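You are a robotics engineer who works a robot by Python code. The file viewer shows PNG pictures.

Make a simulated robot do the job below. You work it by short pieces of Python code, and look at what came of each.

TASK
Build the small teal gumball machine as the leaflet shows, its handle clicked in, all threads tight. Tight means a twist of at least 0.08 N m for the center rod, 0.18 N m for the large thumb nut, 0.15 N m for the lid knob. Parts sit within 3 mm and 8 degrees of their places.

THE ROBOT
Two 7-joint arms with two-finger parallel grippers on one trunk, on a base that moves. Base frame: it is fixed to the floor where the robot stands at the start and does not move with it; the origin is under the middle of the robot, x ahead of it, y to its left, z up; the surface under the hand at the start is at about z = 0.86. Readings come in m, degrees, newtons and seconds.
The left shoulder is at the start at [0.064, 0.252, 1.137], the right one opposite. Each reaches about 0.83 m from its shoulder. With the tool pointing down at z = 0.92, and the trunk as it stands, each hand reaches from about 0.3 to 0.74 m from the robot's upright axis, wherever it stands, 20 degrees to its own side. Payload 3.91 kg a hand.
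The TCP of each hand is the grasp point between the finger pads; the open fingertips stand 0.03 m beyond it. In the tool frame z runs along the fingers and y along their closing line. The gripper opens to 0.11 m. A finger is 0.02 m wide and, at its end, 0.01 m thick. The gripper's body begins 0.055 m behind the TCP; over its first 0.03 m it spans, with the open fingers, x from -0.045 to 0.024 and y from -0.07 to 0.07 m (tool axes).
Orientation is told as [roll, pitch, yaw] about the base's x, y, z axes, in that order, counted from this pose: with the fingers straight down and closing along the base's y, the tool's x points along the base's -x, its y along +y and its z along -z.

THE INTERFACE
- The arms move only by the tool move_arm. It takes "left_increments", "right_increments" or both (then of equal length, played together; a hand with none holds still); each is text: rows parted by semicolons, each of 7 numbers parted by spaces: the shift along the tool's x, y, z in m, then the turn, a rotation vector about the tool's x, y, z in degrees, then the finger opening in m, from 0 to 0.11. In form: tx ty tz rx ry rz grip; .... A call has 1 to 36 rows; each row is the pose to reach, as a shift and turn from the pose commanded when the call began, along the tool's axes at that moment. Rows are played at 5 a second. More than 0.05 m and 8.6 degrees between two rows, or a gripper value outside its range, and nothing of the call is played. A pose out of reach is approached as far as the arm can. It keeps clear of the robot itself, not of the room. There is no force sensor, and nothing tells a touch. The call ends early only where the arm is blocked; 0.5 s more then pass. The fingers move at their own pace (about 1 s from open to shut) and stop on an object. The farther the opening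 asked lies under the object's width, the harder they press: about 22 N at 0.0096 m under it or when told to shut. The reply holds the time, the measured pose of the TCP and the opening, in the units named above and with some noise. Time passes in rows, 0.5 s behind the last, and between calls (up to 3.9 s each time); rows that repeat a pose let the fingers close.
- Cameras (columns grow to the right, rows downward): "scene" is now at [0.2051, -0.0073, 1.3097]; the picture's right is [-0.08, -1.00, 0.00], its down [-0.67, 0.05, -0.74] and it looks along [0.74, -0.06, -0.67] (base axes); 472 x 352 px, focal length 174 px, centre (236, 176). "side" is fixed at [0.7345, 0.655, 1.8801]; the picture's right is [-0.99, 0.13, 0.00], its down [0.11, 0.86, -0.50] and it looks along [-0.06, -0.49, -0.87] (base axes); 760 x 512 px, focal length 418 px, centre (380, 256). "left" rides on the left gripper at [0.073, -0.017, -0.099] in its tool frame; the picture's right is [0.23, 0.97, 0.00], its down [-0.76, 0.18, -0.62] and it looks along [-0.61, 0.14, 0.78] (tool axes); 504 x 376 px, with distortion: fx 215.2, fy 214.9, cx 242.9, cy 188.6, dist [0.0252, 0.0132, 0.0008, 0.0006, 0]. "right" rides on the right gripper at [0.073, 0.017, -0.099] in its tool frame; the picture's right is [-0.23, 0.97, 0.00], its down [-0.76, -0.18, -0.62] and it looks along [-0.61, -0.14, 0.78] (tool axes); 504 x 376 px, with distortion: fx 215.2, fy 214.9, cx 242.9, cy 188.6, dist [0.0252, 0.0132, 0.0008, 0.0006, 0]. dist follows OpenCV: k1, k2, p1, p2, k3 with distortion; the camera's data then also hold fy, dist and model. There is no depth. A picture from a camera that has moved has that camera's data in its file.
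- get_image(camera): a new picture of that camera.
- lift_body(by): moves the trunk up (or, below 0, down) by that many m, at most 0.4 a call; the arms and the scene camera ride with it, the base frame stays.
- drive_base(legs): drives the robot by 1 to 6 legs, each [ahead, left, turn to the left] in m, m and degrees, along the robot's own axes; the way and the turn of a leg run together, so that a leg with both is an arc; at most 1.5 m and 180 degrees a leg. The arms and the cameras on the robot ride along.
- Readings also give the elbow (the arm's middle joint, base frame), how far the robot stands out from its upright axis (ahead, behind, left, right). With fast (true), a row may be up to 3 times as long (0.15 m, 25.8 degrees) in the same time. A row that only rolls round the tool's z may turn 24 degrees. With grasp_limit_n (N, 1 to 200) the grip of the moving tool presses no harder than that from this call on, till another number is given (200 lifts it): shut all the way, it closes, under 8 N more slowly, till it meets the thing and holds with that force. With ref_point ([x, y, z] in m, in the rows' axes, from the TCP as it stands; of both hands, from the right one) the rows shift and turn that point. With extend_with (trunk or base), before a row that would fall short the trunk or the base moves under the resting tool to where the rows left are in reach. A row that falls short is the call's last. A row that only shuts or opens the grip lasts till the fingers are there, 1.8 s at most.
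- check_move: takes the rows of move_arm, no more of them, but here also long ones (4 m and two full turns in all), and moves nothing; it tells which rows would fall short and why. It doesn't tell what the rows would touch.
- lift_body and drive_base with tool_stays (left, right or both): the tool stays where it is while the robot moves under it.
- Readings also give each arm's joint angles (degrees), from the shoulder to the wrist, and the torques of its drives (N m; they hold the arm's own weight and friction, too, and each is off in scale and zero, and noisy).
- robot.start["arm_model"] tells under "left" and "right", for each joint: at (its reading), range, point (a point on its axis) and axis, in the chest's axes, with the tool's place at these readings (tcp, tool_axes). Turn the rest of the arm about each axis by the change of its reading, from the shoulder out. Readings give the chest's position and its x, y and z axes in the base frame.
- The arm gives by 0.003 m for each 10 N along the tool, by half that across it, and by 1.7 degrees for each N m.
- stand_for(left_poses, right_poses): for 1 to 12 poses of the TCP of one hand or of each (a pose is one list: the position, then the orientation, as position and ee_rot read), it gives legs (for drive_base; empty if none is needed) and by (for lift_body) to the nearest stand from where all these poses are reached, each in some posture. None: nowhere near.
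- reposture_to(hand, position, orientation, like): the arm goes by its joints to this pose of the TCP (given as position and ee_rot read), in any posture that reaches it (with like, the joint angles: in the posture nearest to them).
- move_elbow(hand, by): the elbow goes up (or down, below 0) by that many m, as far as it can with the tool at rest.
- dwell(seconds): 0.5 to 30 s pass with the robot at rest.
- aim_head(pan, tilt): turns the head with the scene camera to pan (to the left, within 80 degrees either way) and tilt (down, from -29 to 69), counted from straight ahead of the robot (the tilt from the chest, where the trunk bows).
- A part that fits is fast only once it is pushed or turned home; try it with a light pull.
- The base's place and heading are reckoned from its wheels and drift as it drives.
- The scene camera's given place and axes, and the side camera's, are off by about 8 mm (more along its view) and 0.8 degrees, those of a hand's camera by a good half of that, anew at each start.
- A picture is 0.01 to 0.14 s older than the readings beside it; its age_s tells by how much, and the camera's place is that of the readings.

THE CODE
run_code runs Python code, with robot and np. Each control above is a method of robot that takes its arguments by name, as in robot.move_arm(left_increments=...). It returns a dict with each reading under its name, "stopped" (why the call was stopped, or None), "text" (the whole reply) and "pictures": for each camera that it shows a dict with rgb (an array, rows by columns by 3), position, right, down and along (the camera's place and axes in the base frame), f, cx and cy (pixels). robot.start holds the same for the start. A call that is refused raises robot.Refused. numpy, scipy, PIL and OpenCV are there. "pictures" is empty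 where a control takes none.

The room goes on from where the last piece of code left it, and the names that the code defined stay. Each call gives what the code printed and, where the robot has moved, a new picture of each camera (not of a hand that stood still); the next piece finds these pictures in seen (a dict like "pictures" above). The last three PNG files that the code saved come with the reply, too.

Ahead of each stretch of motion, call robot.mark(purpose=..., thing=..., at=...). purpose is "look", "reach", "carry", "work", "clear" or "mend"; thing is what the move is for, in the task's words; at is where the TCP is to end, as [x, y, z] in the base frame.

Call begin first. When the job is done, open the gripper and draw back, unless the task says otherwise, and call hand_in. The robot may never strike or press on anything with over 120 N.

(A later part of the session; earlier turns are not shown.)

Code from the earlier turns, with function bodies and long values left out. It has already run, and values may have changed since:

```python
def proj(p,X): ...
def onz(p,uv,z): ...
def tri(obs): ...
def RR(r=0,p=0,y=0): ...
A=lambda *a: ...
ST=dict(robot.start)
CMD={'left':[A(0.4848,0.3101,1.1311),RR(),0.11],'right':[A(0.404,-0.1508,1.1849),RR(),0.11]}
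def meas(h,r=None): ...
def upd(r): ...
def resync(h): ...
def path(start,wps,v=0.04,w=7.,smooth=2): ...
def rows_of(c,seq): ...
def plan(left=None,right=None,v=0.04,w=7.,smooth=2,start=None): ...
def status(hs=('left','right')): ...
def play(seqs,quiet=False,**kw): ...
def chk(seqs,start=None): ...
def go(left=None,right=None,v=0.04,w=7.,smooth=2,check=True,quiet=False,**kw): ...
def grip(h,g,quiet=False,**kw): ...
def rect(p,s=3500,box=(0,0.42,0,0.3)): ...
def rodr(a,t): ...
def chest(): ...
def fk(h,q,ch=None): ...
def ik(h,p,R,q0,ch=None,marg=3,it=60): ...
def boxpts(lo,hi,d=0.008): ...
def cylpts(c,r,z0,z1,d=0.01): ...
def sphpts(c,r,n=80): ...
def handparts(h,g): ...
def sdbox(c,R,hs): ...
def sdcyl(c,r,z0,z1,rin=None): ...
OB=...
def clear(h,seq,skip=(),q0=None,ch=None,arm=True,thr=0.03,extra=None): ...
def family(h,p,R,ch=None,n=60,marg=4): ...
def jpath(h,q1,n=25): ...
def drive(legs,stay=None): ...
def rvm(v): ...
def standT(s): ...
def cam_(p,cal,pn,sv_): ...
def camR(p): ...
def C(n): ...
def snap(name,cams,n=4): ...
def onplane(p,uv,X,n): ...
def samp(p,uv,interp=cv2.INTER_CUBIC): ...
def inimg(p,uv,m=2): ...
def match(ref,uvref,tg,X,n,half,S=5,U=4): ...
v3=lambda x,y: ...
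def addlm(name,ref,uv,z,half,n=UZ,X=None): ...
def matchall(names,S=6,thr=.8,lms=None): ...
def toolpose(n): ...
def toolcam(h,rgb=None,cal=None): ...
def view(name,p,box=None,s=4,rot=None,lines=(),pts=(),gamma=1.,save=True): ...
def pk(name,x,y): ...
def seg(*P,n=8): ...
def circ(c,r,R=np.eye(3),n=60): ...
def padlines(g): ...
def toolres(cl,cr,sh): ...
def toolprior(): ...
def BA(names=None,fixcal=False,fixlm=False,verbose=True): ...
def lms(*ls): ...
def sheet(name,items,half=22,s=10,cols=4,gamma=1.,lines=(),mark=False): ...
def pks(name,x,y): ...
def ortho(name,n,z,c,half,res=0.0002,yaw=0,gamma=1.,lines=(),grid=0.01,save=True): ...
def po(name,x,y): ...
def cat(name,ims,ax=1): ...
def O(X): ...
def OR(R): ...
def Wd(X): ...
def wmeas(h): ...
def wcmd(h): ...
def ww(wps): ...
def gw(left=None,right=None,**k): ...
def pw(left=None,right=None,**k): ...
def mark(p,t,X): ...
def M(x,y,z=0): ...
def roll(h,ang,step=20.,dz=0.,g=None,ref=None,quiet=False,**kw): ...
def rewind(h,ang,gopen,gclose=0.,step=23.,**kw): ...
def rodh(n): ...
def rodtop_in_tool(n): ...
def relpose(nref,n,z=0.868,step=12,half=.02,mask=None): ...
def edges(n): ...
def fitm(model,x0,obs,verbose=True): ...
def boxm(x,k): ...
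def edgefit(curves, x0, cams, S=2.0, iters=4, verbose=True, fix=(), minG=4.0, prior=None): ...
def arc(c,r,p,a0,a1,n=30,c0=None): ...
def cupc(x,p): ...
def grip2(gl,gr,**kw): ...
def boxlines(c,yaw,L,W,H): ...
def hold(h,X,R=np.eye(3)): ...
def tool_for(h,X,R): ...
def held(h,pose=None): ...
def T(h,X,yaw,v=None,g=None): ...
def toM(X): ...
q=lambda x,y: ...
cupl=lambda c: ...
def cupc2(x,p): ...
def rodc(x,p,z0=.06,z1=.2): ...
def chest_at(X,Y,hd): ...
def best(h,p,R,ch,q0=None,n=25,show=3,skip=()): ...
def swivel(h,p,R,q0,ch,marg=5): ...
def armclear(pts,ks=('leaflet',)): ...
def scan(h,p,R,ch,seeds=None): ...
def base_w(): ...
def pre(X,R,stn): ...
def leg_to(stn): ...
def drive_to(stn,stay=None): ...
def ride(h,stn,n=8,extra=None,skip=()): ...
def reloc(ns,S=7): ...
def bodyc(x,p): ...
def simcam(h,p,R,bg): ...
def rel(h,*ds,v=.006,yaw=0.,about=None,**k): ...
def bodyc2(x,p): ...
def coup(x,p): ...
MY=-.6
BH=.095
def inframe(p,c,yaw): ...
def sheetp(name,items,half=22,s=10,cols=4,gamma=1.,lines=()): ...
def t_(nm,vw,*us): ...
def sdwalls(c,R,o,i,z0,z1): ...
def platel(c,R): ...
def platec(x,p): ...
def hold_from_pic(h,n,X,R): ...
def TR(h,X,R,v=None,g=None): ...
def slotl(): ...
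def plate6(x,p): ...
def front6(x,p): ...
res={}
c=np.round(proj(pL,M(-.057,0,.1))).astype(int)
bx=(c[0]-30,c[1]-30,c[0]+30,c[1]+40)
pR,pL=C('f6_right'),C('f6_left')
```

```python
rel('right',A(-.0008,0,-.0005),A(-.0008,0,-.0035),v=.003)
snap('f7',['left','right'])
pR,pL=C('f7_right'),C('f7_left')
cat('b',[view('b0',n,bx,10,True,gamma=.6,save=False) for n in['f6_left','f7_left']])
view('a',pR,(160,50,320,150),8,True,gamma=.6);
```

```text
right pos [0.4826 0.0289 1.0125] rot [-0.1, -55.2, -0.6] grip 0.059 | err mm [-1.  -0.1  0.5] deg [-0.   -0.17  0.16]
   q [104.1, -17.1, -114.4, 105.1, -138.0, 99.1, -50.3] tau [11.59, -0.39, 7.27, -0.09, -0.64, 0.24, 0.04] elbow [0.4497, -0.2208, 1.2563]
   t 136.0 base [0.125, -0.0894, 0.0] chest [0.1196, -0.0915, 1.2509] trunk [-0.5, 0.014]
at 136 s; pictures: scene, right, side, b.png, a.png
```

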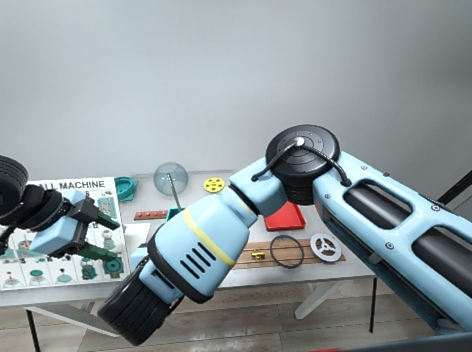

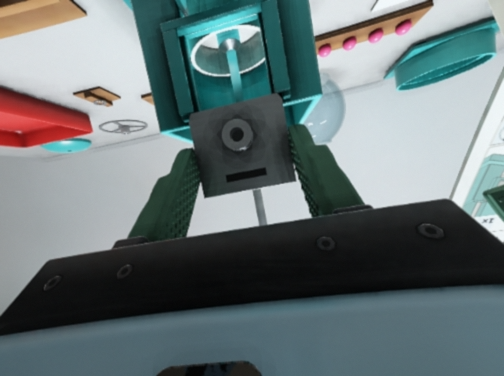

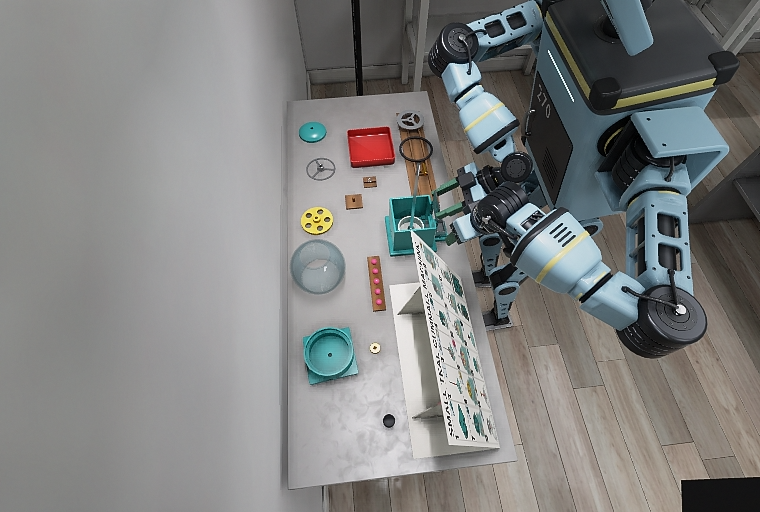

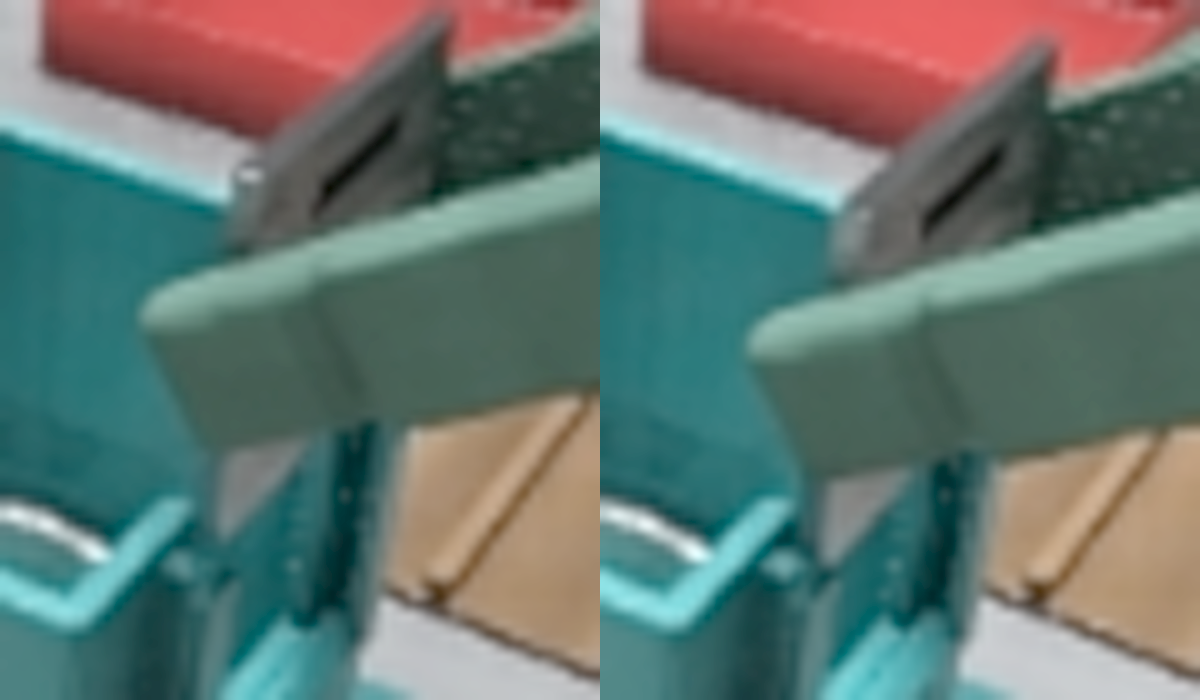

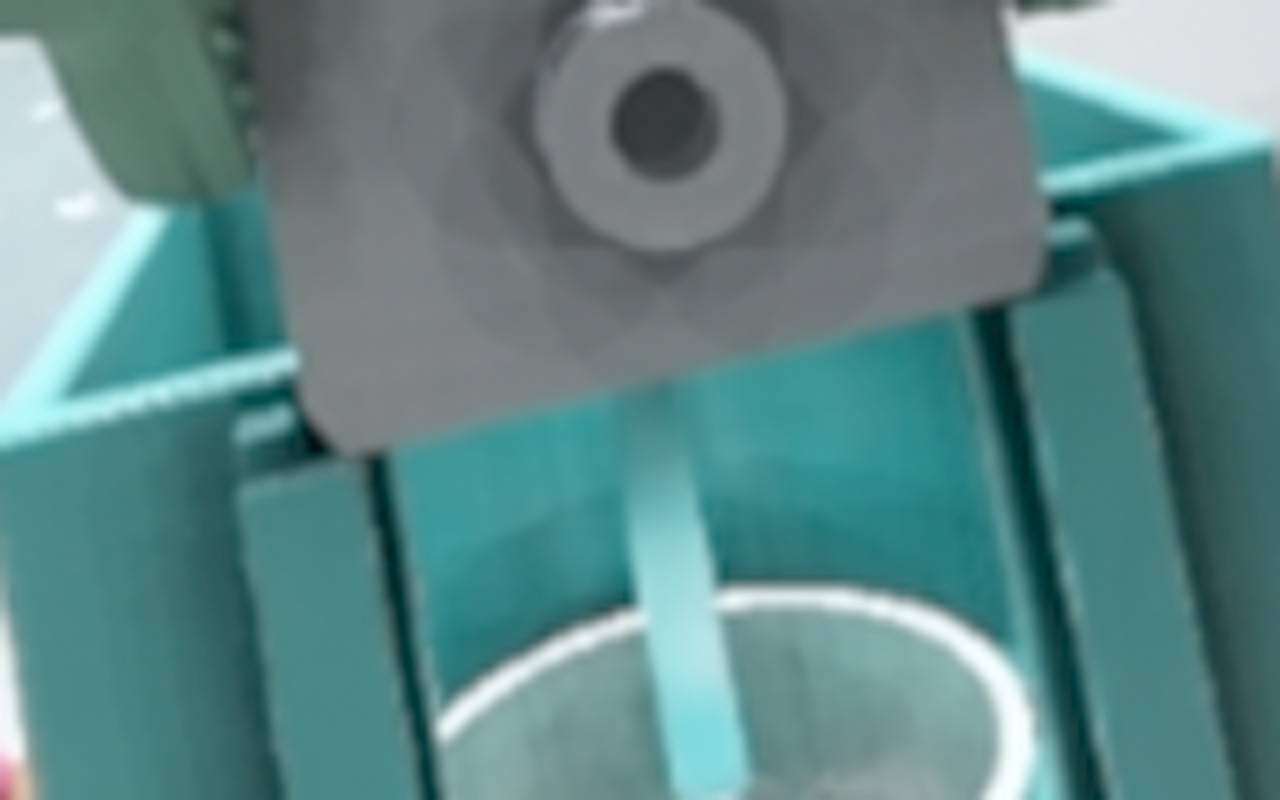

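```python
mark('carry','coin mechanism plate',wcmd('right')[0]+A(.001,0,-.022))
rel('right',A(.001,.0003,0),A(.001,.0003,-.005),v=.002)
snap('f8',['left','right'])
view('a','f8_right',(160,50,320,150),8,True,gamma=.6);
```

```text
right pos [0.4821 0.0289 1.0122] rot [0.1, -55.9, -0.7] grip 0.059 | err mm [-2.5 -0.4  5.2] deg [ 0.1  -0.87  0.23]
   q [104.0, -17.3, -114.8, 104.9, -138.5, 99.3, -50.0] tau [7.65, -0.28, 4.05, 0.15, 0.73, -1.08, 0.12] elbow [0.4499, -0.2186, 1.254]
   t 137.3 base [0.125, -0.0894, 0.0] chest [0.1187, -0.0906, 1.2516] trunk [-0.5, 0.014]
at 137 s; pictures: scene, side, a.png
```

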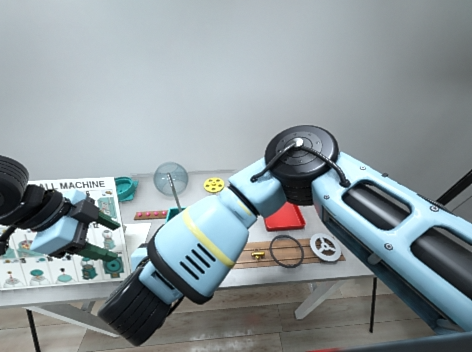

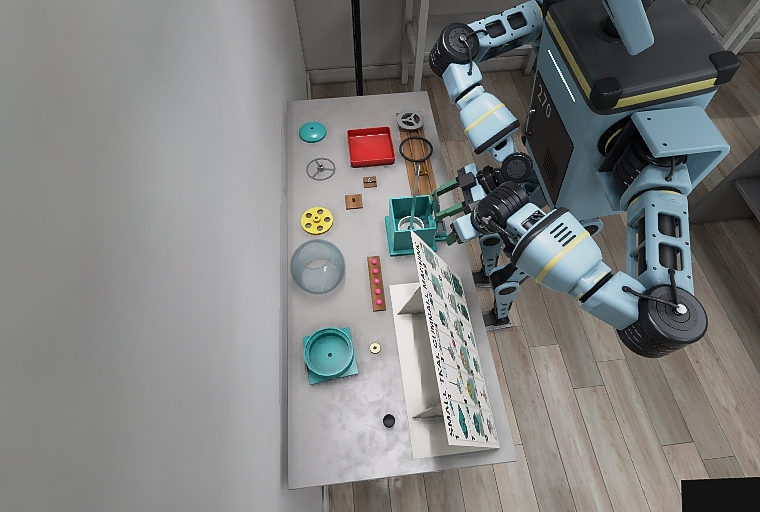

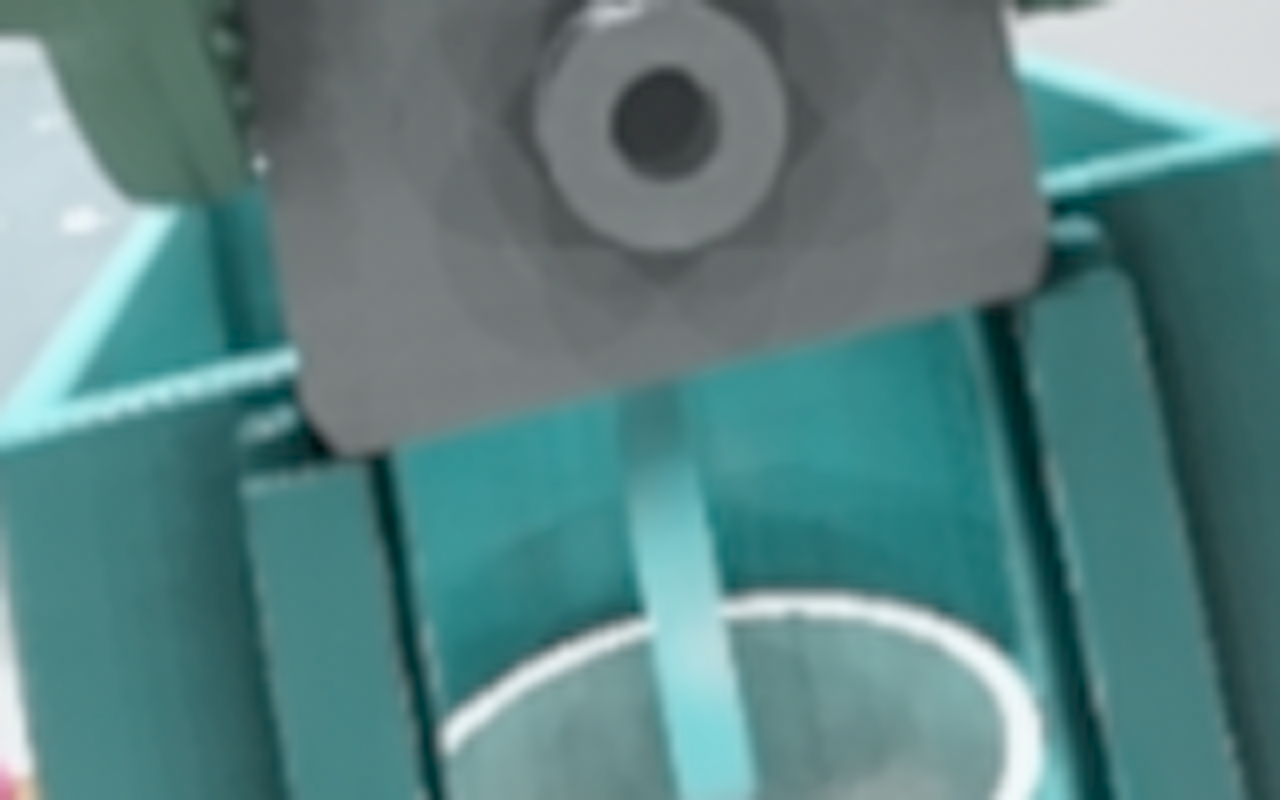

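```python
mark('mend','coin mechanism plate',wcmd('right')[0]+A(.001,0,.006))
rel('right',A(-.0008,0,.0062),A(.0012,0,.0062),v=.002,smooth=1)
snap('f9',['left','right'])
view('a','f9_right',(160,50,320,150),8,True,gamma=.6)
cat('b',[view('b0',n,bx,10,True,gamma=.6,save=False) for n in['f6_left','f7_left','f9_left']])
```

```text
right pos [0.4842 0.0277 1.0114] rot [-0.1, -55.1, -0.4] grip 0.059 | err mm [-1.6 -1.6 -1.8] deg [-0.   -0.07  0.36]
   q [104.3, -16.9, -114.4, 105.0, -137.8, 98.8, -50.5] tau [11.63, 0.62, 7.45, -0.11, -0.78, 0.34, 0.08] elbow [0.4477, -0.219, 1.2569]
   t 138.8 base [0.125, -0.0894, 0.0] chest [0.1187, -0.0908, 1.2499] trunk [-0.5, 0.014]
at 139 s; pictures: scene, side, a.png, b.png
```

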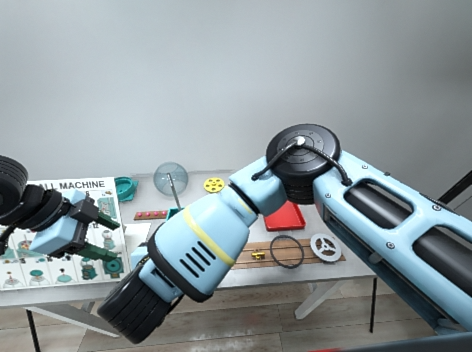

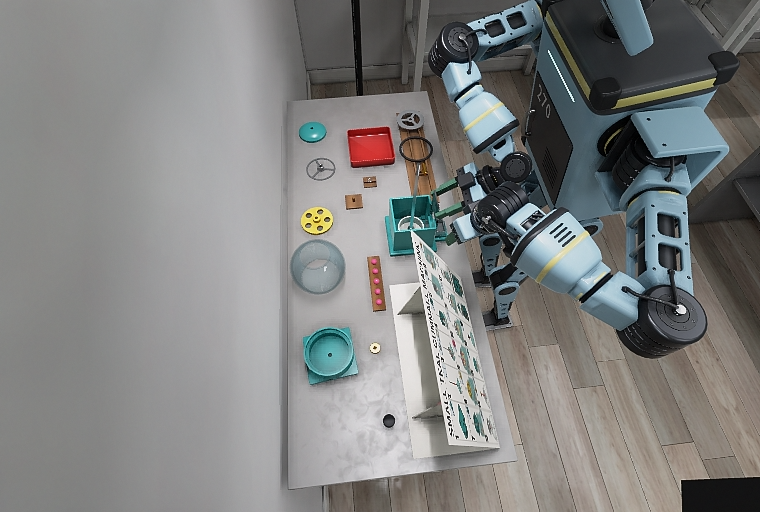

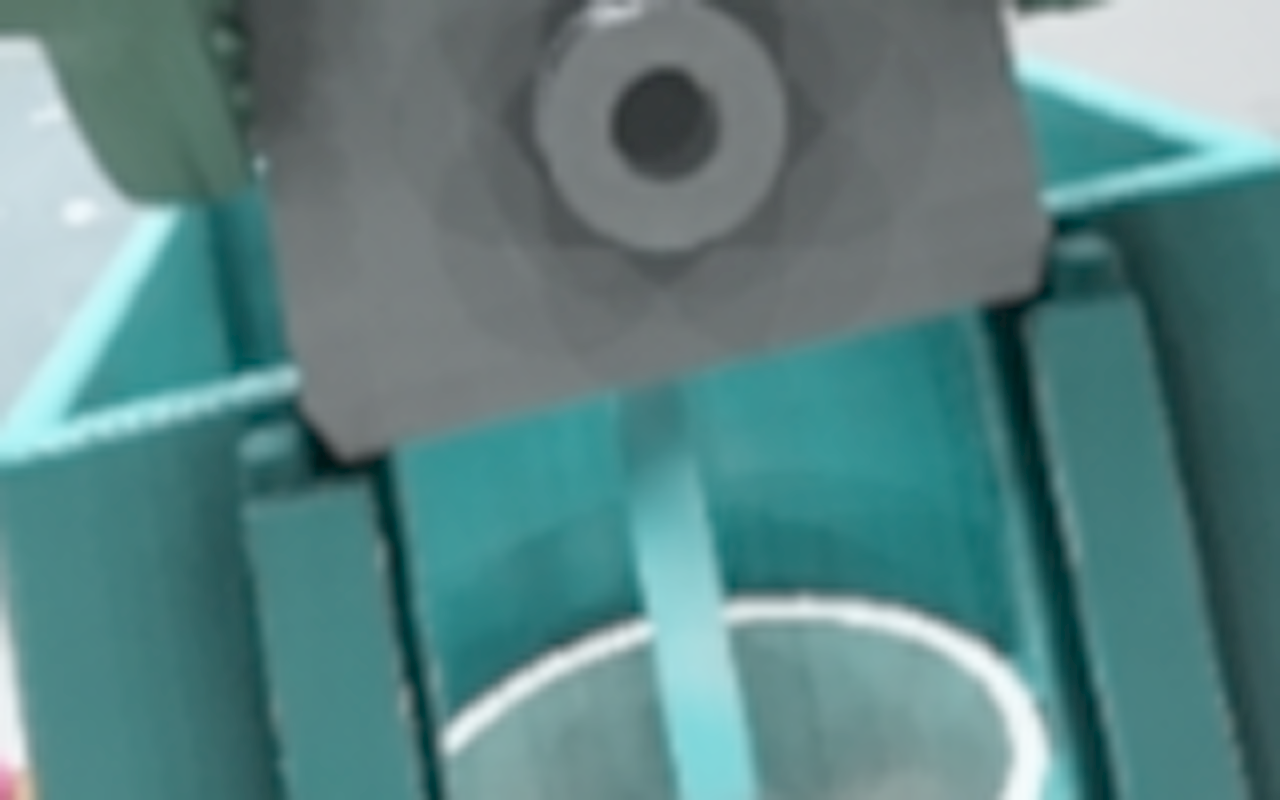

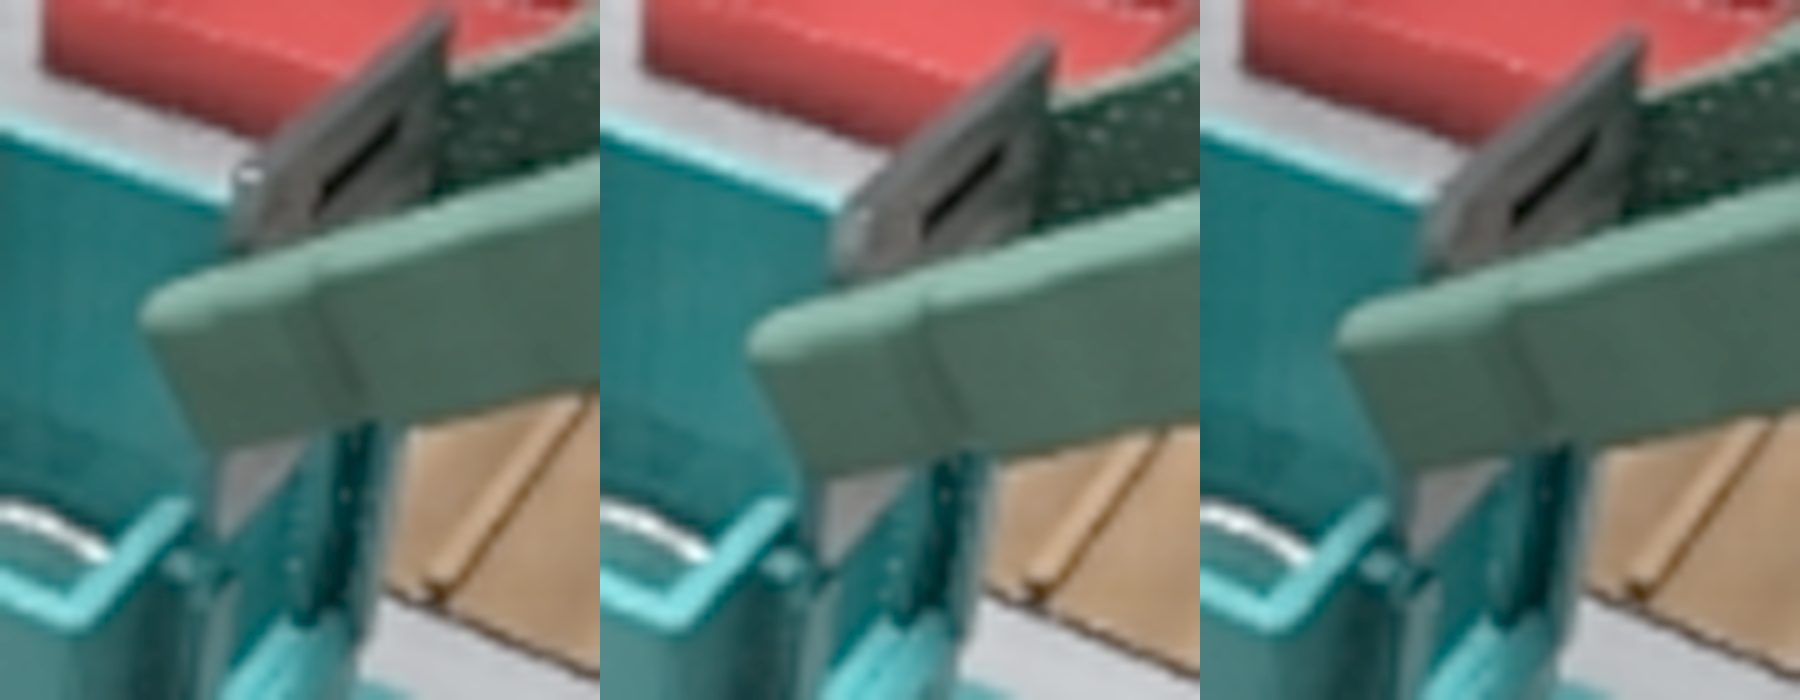

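```python
mark('carry','coin mechanism plate',wcmd('right')[0]+A(0,0,-.022))
rel('right',A(0,0,-.006),v=.003)
snap('f10',['right'])
view('a','f10_right',(160,50,320,150),8,True,gamma=.6);
```

```text
right pos [0.4843 0.0302 1.0064] rot [-0.1, -55.1, -0.5] grip 0.059 | err mm [-1.5  0.9 -0.8] deg [-0.   -0.07  0.26]
   q [103.8, -17.3, -115.0, 104.4, -138.3, 98.5, -50.2] tau [11.74, -0.36, 7.49, -0.36, -0.79, 0.29, 0.11] elbow [0.4471, -0.2185, 1.2532]
   t 139.8 base [0.125, -0.0894, 0.0] chest [0.1187, -0.0908, 1.25] trunk [-0.5, 0.014]
at 140 s; pictures: scene, right, side, a.png
```

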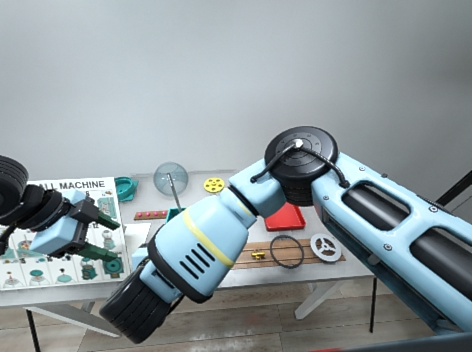

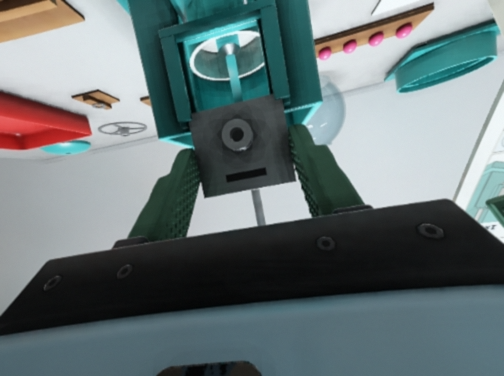

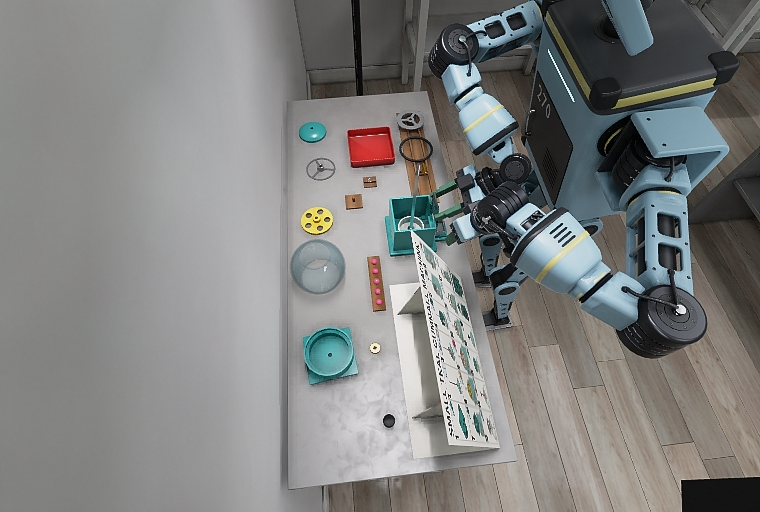

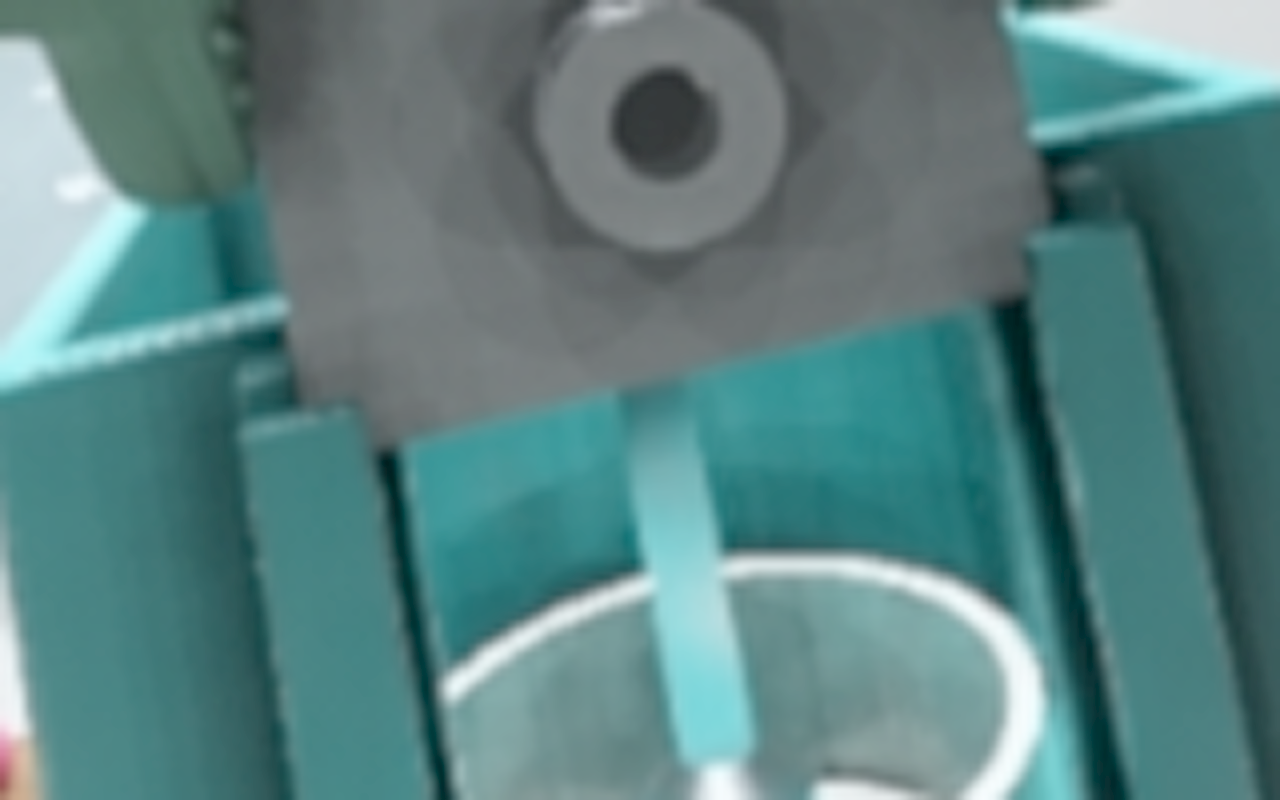

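```python
rel('right',A(0,0,-.015),v=.005)
mark('clear','coin mechanism plate',wcmd('right')[0]+A(-.03,-.1,.05))
grip('right',.075)
snap('f11',['right','left'])
pL=C('f11_left'); xf=edgefit(front6,res['left'][0],[pL],S=3)
cat('a',[view('a0','f11_right',(140,0,340,170),4,True,gamma=.6,save=False),view('b0','f11_left',(c[0]-42,c[1]-55,c[0]+43,c[1]+30),8,True,gamma=.6,save=False)])
```

```text
right pos [0.4832 0.0286 0.9933] rot [-0.2, -55.2, -0.4] grip 0.059 | err mm [-2.6 -0.7  1.1] deg [-0.06 -0.17  0.28]
   q [102.4, -17.8, -116.9, 103.5, -139.4, 97.9, -49.3] tau [11.04, 0.32, 6.78, 0.45, -0.51, 0.29, 0.11] elbow [0.4485, -0.2162, 1.2402]
   t 141.2 base [0.125, -0.0894, 0.0] chest [0.1183, -0.0909, 1.25] trunk [-0.5, 0.014]
right pos [0.4843 0.0299 0.9924] rot [-0.2, -55.1, -0.4] grip 0.0751 | err mm [-1.5  0.6  0.2] deg [-0.06 -0.07  0.28]
   q [102.4, -17.8, -116.9, 103.4, -139.3, 97.8, -49.3] tau [11.9, -0.24, 7.47, -0.32, -0.73, 0.44, 0.11] elbow [0.4485, -0.2162, 1.2402]
   t 141.7 base [0.125, -0.0894, 0.0] chest [0.1188, -0.0908, 1.2499] trunk [-0.5, 0.014]
[-0.0001 -0.0012 -0.0022  0.0125] n 120 med 0.17
at 142 s; pictures: scene, right, side, a.png
```

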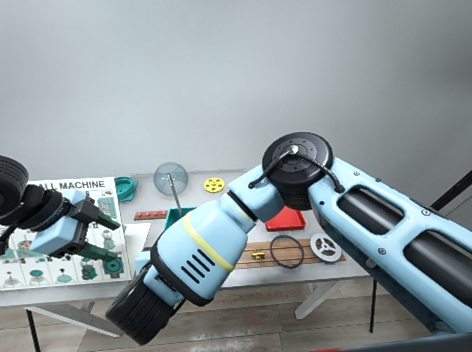

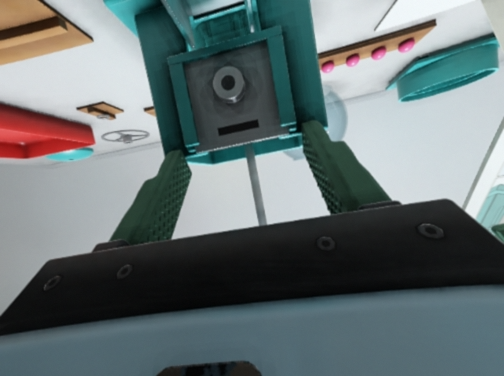

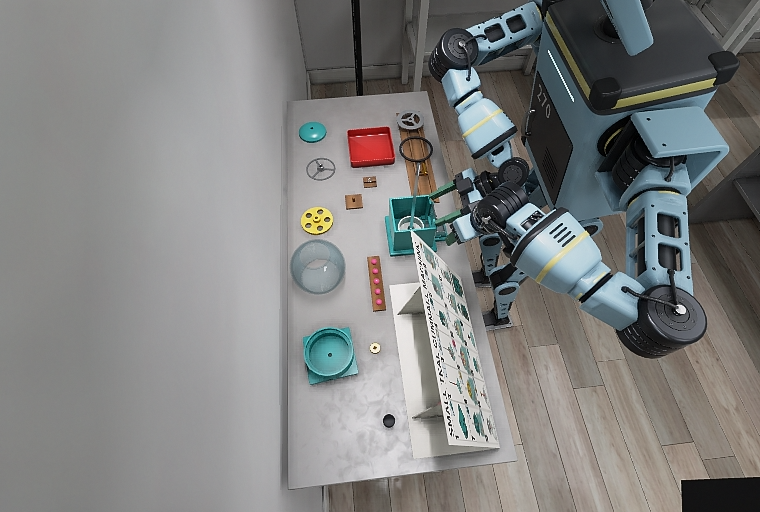

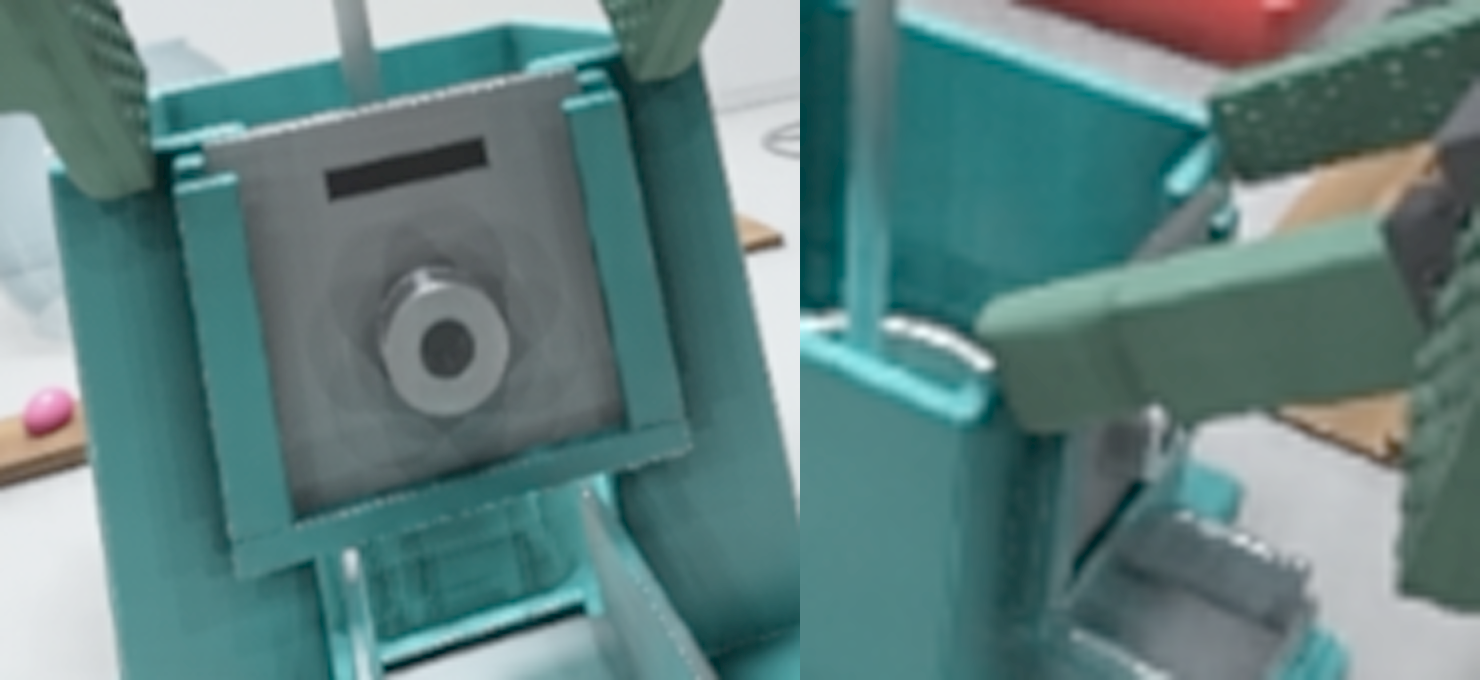

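```python
def armpts(h,seq,q0=None):
    q=np.array(q0 if q0 is not None else ST[h+'_joint angles']); out=[]
    for p,R,g in seq:
        q,e,pts=ik(h,p,R,q); t=np.linspace(0,1,10)[:,None]; hp=handparts(h,g)
        X=np.concatenate([hp[k][::5] for k in hp])@R.T+p
        out.append((np.r_[pts[3]+t*(pts[5]-pts[3]),pts[1]+t*(pts[3]-pts[1]),X],np.r_[np.full(20,.06),np.zeros(len(X))]))
    return out
def inter(s):
    n=len(next(iter(s.values()))); a=armpts('left',s.get('left',[CMD['left']]*n)); b=armpts('right',s.get('right',[CMD['right']]*n))
    from scipy.spatial.distance import cdist
    print('arm gap mm',[int(1e3*(cdist(x[0],y[0])-x[1][:,None]-y[1][None]).min()) for x,y in zip(a,b)])
def merge(sl,sr,dl=0,dr=0):
    a=[tuple(CMD['left'])]*dl+sl; b=[tuple(CMD['right'])]*dr+sr; n=max(len(a),len(b))
    return {'left':a+[a[-1]]*(n-len(a)),'right':b+[b[-1]]*(n-len(b))}
HB=A(.4855,-.1925,.882)
Rh=RR(0,25,0); gph=HB-Rh[:,2]*.024
Rhold=RR(0,30,-90+MY); ghold=M(.0526,-.017,BH+.002)
p0,R_=wcmd('right')
wr=[(p0-R_[:,2]*.035+A(0,0,.02),R_,.075,.03),(A(.52,-.13,1.07),RR(15,-25,-10),.06),(A(.66,-.11,1.12),RR(0,20,-65),.04),(A(.68,-.06,1.12),Rhold,.035)]
wl=[(A(.43,.06,1.04),RR(0,-5,-45),.065),(A(.44,-.08,.97),RR(0,10,-15),.06),(gph-Rh[:,2]*.035,Rh,.056)]
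s=merge(pw(wl)['left'],pw(None,wr,w=8)['right'],dl=8); clear('left',s['left'],thr=.04); clear('right',s['right'],thr=.04); inter(s); print(chk(s))
```

```text
left 23 rows; near: {'fore-rod': (8, 20), 'finger-board': (16, 22), 'finger-leaflet': (31, 0), 'finger-mbody': (35, 18), 'finger-guide': (38, 15)} q [ 85.  -9. -93.  58. 100. -91.  67.]
right 23 rows; near: {'finger-guide': (5, 0), 'finger-mbody': (8, 0)} q [102.  12. -84.  65. -74.  72. -38.]
arm gap mm [33, 35, 53, 83, 123, 161, 190, 205, 202, 177, 156, 143, 131, 124, 124, 132, 103, 77, 56, 29, 12, 6, 6]
every row is in reach
at 142 s; pictures: scene, side
```

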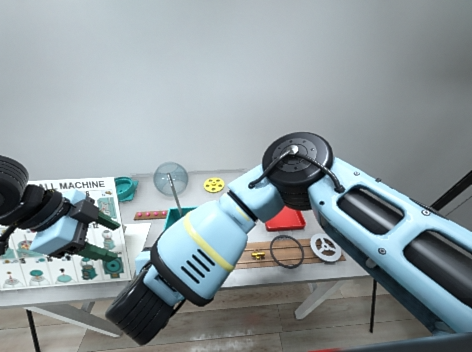

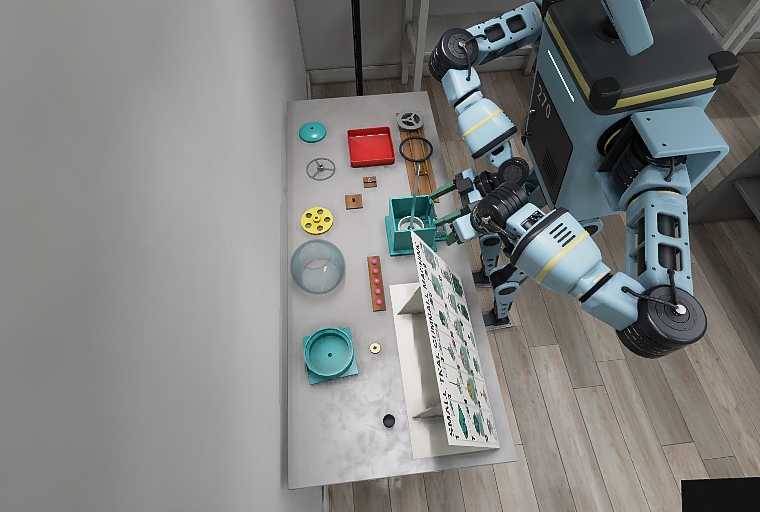

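```python
for pit in(8,15):
    Rh=RR(0,pit,0); gph=HB-Rh[:,2]*.024; Ri=RR(0,pit-90,MY); gpi=M(-.0805,0,.061)-Ri[:,2]*.024
    wr=[(p0-R_[:,2]*.035+A(0,0,.02),R_,.075,.03),(A(.52,-.13,1.07),RR(15,-25,-10),.06),(A(.66,-.25,1.10),RR(0,15,-60),.035)]
    wl=[(A(.42,.06,1.04),RR(0,-12,-45),.065),(A(.43,-.08,.97),RR(0,0,-15),.06),(gph-Rh[:,2]*.035,Rh,.056),(gph,Rh,.056)]
    s=merge(pw(wl)['left'],pw(None,wr,w=8)['right'],dl=6); q_=clear('left',s['left'],thr=.06); clear('right',s['right'],thr=.04); inter(s); print(chk(s))
    wl2=wl+[(gph+A(0,0,.04),Rh),(A(.44,-.08,.96),RR(0,-35,0)),(gpi-A(.02,0,0),Ri),(gpi,Ri)]
    s=pw(wl2); clear('left',s['left'],thr=.03); s=merge(s['left'],pw(None,wr,w=8)['right'],dl=6); print(chk(s))
```

```text
left 21 rows; near: {'finger-board': (-13, 20), 'ik-err': (-3, 10), 'finger-table': (15, 20), 'finger-leaflet': (31, 0), 'fore-rod': (31, 18), 'finger-guide': (45, 12), 'finger-mbody': (51, 15), 'body-mbody': (51, 16), 'body-leaflet': (55, 0)} q [ 82.  -4. -94.  78.  80. -85.  82.]
right 21 rows; near: {'finger-guide': (5, 0), 'finger-mbody': (8, 0)} q [105.  30. -91.  74. -72.  89. -76.]
arm gap mm [33, 35, 51, 80, 119, 157, 181, 188, 179, 166, 161, 161, 153, 151, 157, 153, 130, 100, 76, 69, 69]
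every row is in reach
left 30 rows; near: {'ik-err': (-28, 26), 'finger-board': (8, 13), 'finger-guide': (9, 29), 'finger-mbody': (18, 29), 'finger-chute': (30, 26)} q [  63.   31. -119.  128.  -44. -109.  105.]
every row is in reach
left 21 rows; near: {'finger-board': (-14, 20), 'ik-err': (-3, 10), 'finger-table': (14, 20), 'fore-rod': (24, 18), 'finger-leaflet': (31, 0), 'finger-guide': (45, 12), 'finger-mbody': (49, 15), 'body-mbody': (50, 16), 'body-leaflet': (55, 0)} q [ 81.  -5. -92.  71.  86. -87.  77.]
right 21 rows; near: {'finger-guide': (5, 0), 'finger-mbody': (8, 0)} q [105.  30. -91.  74. -72.  89. -76.]
arm gap mm [33, 35, 51, 80, 119, 157, 181, 187, 178, 165, 160, 160, 151, 150, 155, 148, 119, 83, 60, 45, 45]
every row is in reach
left 30 rows; near: {'ik-err': (-7, 26), 'finger-board': (7, 13), 'finger-guide': (8, 29), 'finger-mbody': (17, 29), 'fore-rod': (23, 12), 'finger-chute': (29, 27)} q [  67.   32. -119.  132.  -34. -109.  106.]
every row is in reach
at 142 s; pictures: scene, side
```

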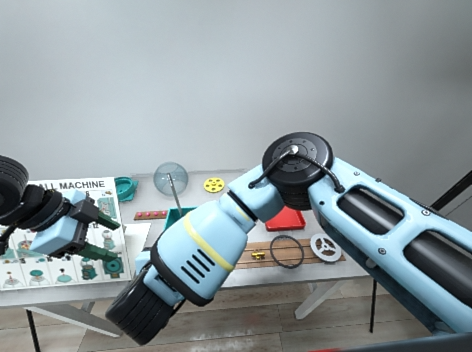

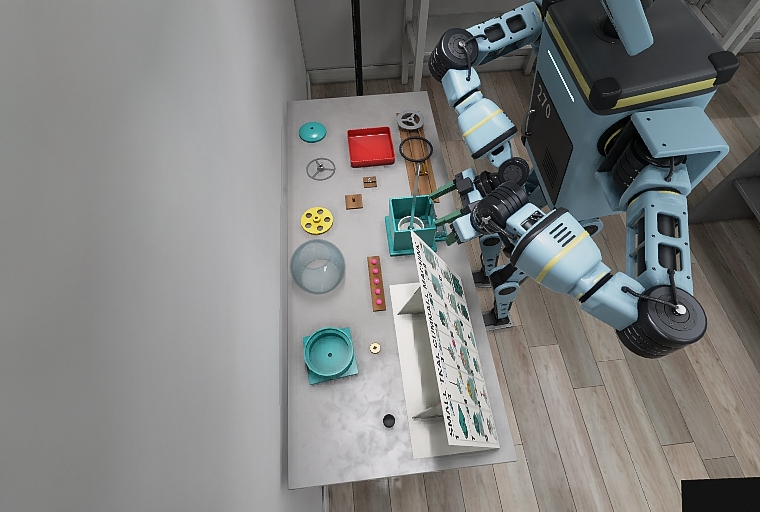

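```python
status()
import inspect
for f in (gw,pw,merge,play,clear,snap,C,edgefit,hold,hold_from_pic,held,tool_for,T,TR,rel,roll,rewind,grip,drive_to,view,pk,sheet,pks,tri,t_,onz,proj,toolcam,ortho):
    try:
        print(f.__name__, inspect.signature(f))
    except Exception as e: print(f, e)
snap('h0',['scene','side','left','right'])
print(list(OB.keys()))
```

```text
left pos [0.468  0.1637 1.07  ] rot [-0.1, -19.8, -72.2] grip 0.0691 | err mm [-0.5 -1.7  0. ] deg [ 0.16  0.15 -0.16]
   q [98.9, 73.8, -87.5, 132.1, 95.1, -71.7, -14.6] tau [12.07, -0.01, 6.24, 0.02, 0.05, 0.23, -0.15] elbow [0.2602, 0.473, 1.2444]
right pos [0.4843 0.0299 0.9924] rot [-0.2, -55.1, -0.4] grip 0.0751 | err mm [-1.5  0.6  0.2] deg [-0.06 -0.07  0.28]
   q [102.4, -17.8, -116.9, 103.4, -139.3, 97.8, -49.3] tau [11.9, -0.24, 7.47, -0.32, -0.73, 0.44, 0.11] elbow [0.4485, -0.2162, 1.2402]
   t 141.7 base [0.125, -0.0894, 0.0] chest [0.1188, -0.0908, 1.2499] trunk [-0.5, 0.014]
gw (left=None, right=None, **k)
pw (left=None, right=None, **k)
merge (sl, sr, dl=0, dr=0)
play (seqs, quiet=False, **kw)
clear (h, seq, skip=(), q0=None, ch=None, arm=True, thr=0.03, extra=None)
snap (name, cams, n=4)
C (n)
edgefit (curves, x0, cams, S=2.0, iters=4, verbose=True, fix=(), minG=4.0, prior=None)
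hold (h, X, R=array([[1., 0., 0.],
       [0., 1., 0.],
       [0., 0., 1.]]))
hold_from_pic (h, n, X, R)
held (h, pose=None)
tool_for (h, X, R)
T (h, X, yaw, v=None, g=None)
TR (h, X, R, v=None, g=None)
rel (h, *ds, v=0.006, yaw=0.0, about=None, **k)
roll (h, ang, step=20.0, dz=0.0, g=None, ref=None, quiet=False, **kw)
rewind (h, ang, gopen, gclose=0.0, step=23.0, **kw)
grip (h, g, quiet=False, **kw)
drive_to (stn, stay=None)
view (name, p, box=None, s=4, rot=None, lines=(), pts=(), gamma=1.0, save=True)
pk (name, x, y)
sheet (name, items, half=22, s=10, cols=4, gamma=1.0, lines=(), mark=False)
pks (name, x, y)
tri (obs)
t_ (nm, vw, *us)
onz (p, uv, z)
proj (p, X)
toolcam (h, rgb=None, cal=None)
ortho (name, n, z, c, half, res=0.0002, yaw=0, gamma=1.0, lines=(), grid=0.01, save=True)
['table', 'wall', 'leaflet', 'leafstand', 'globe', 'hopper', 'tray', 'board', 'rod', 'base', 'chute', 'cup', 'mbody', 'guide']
at 142 s; pictures: none, as the robot has not moved
```

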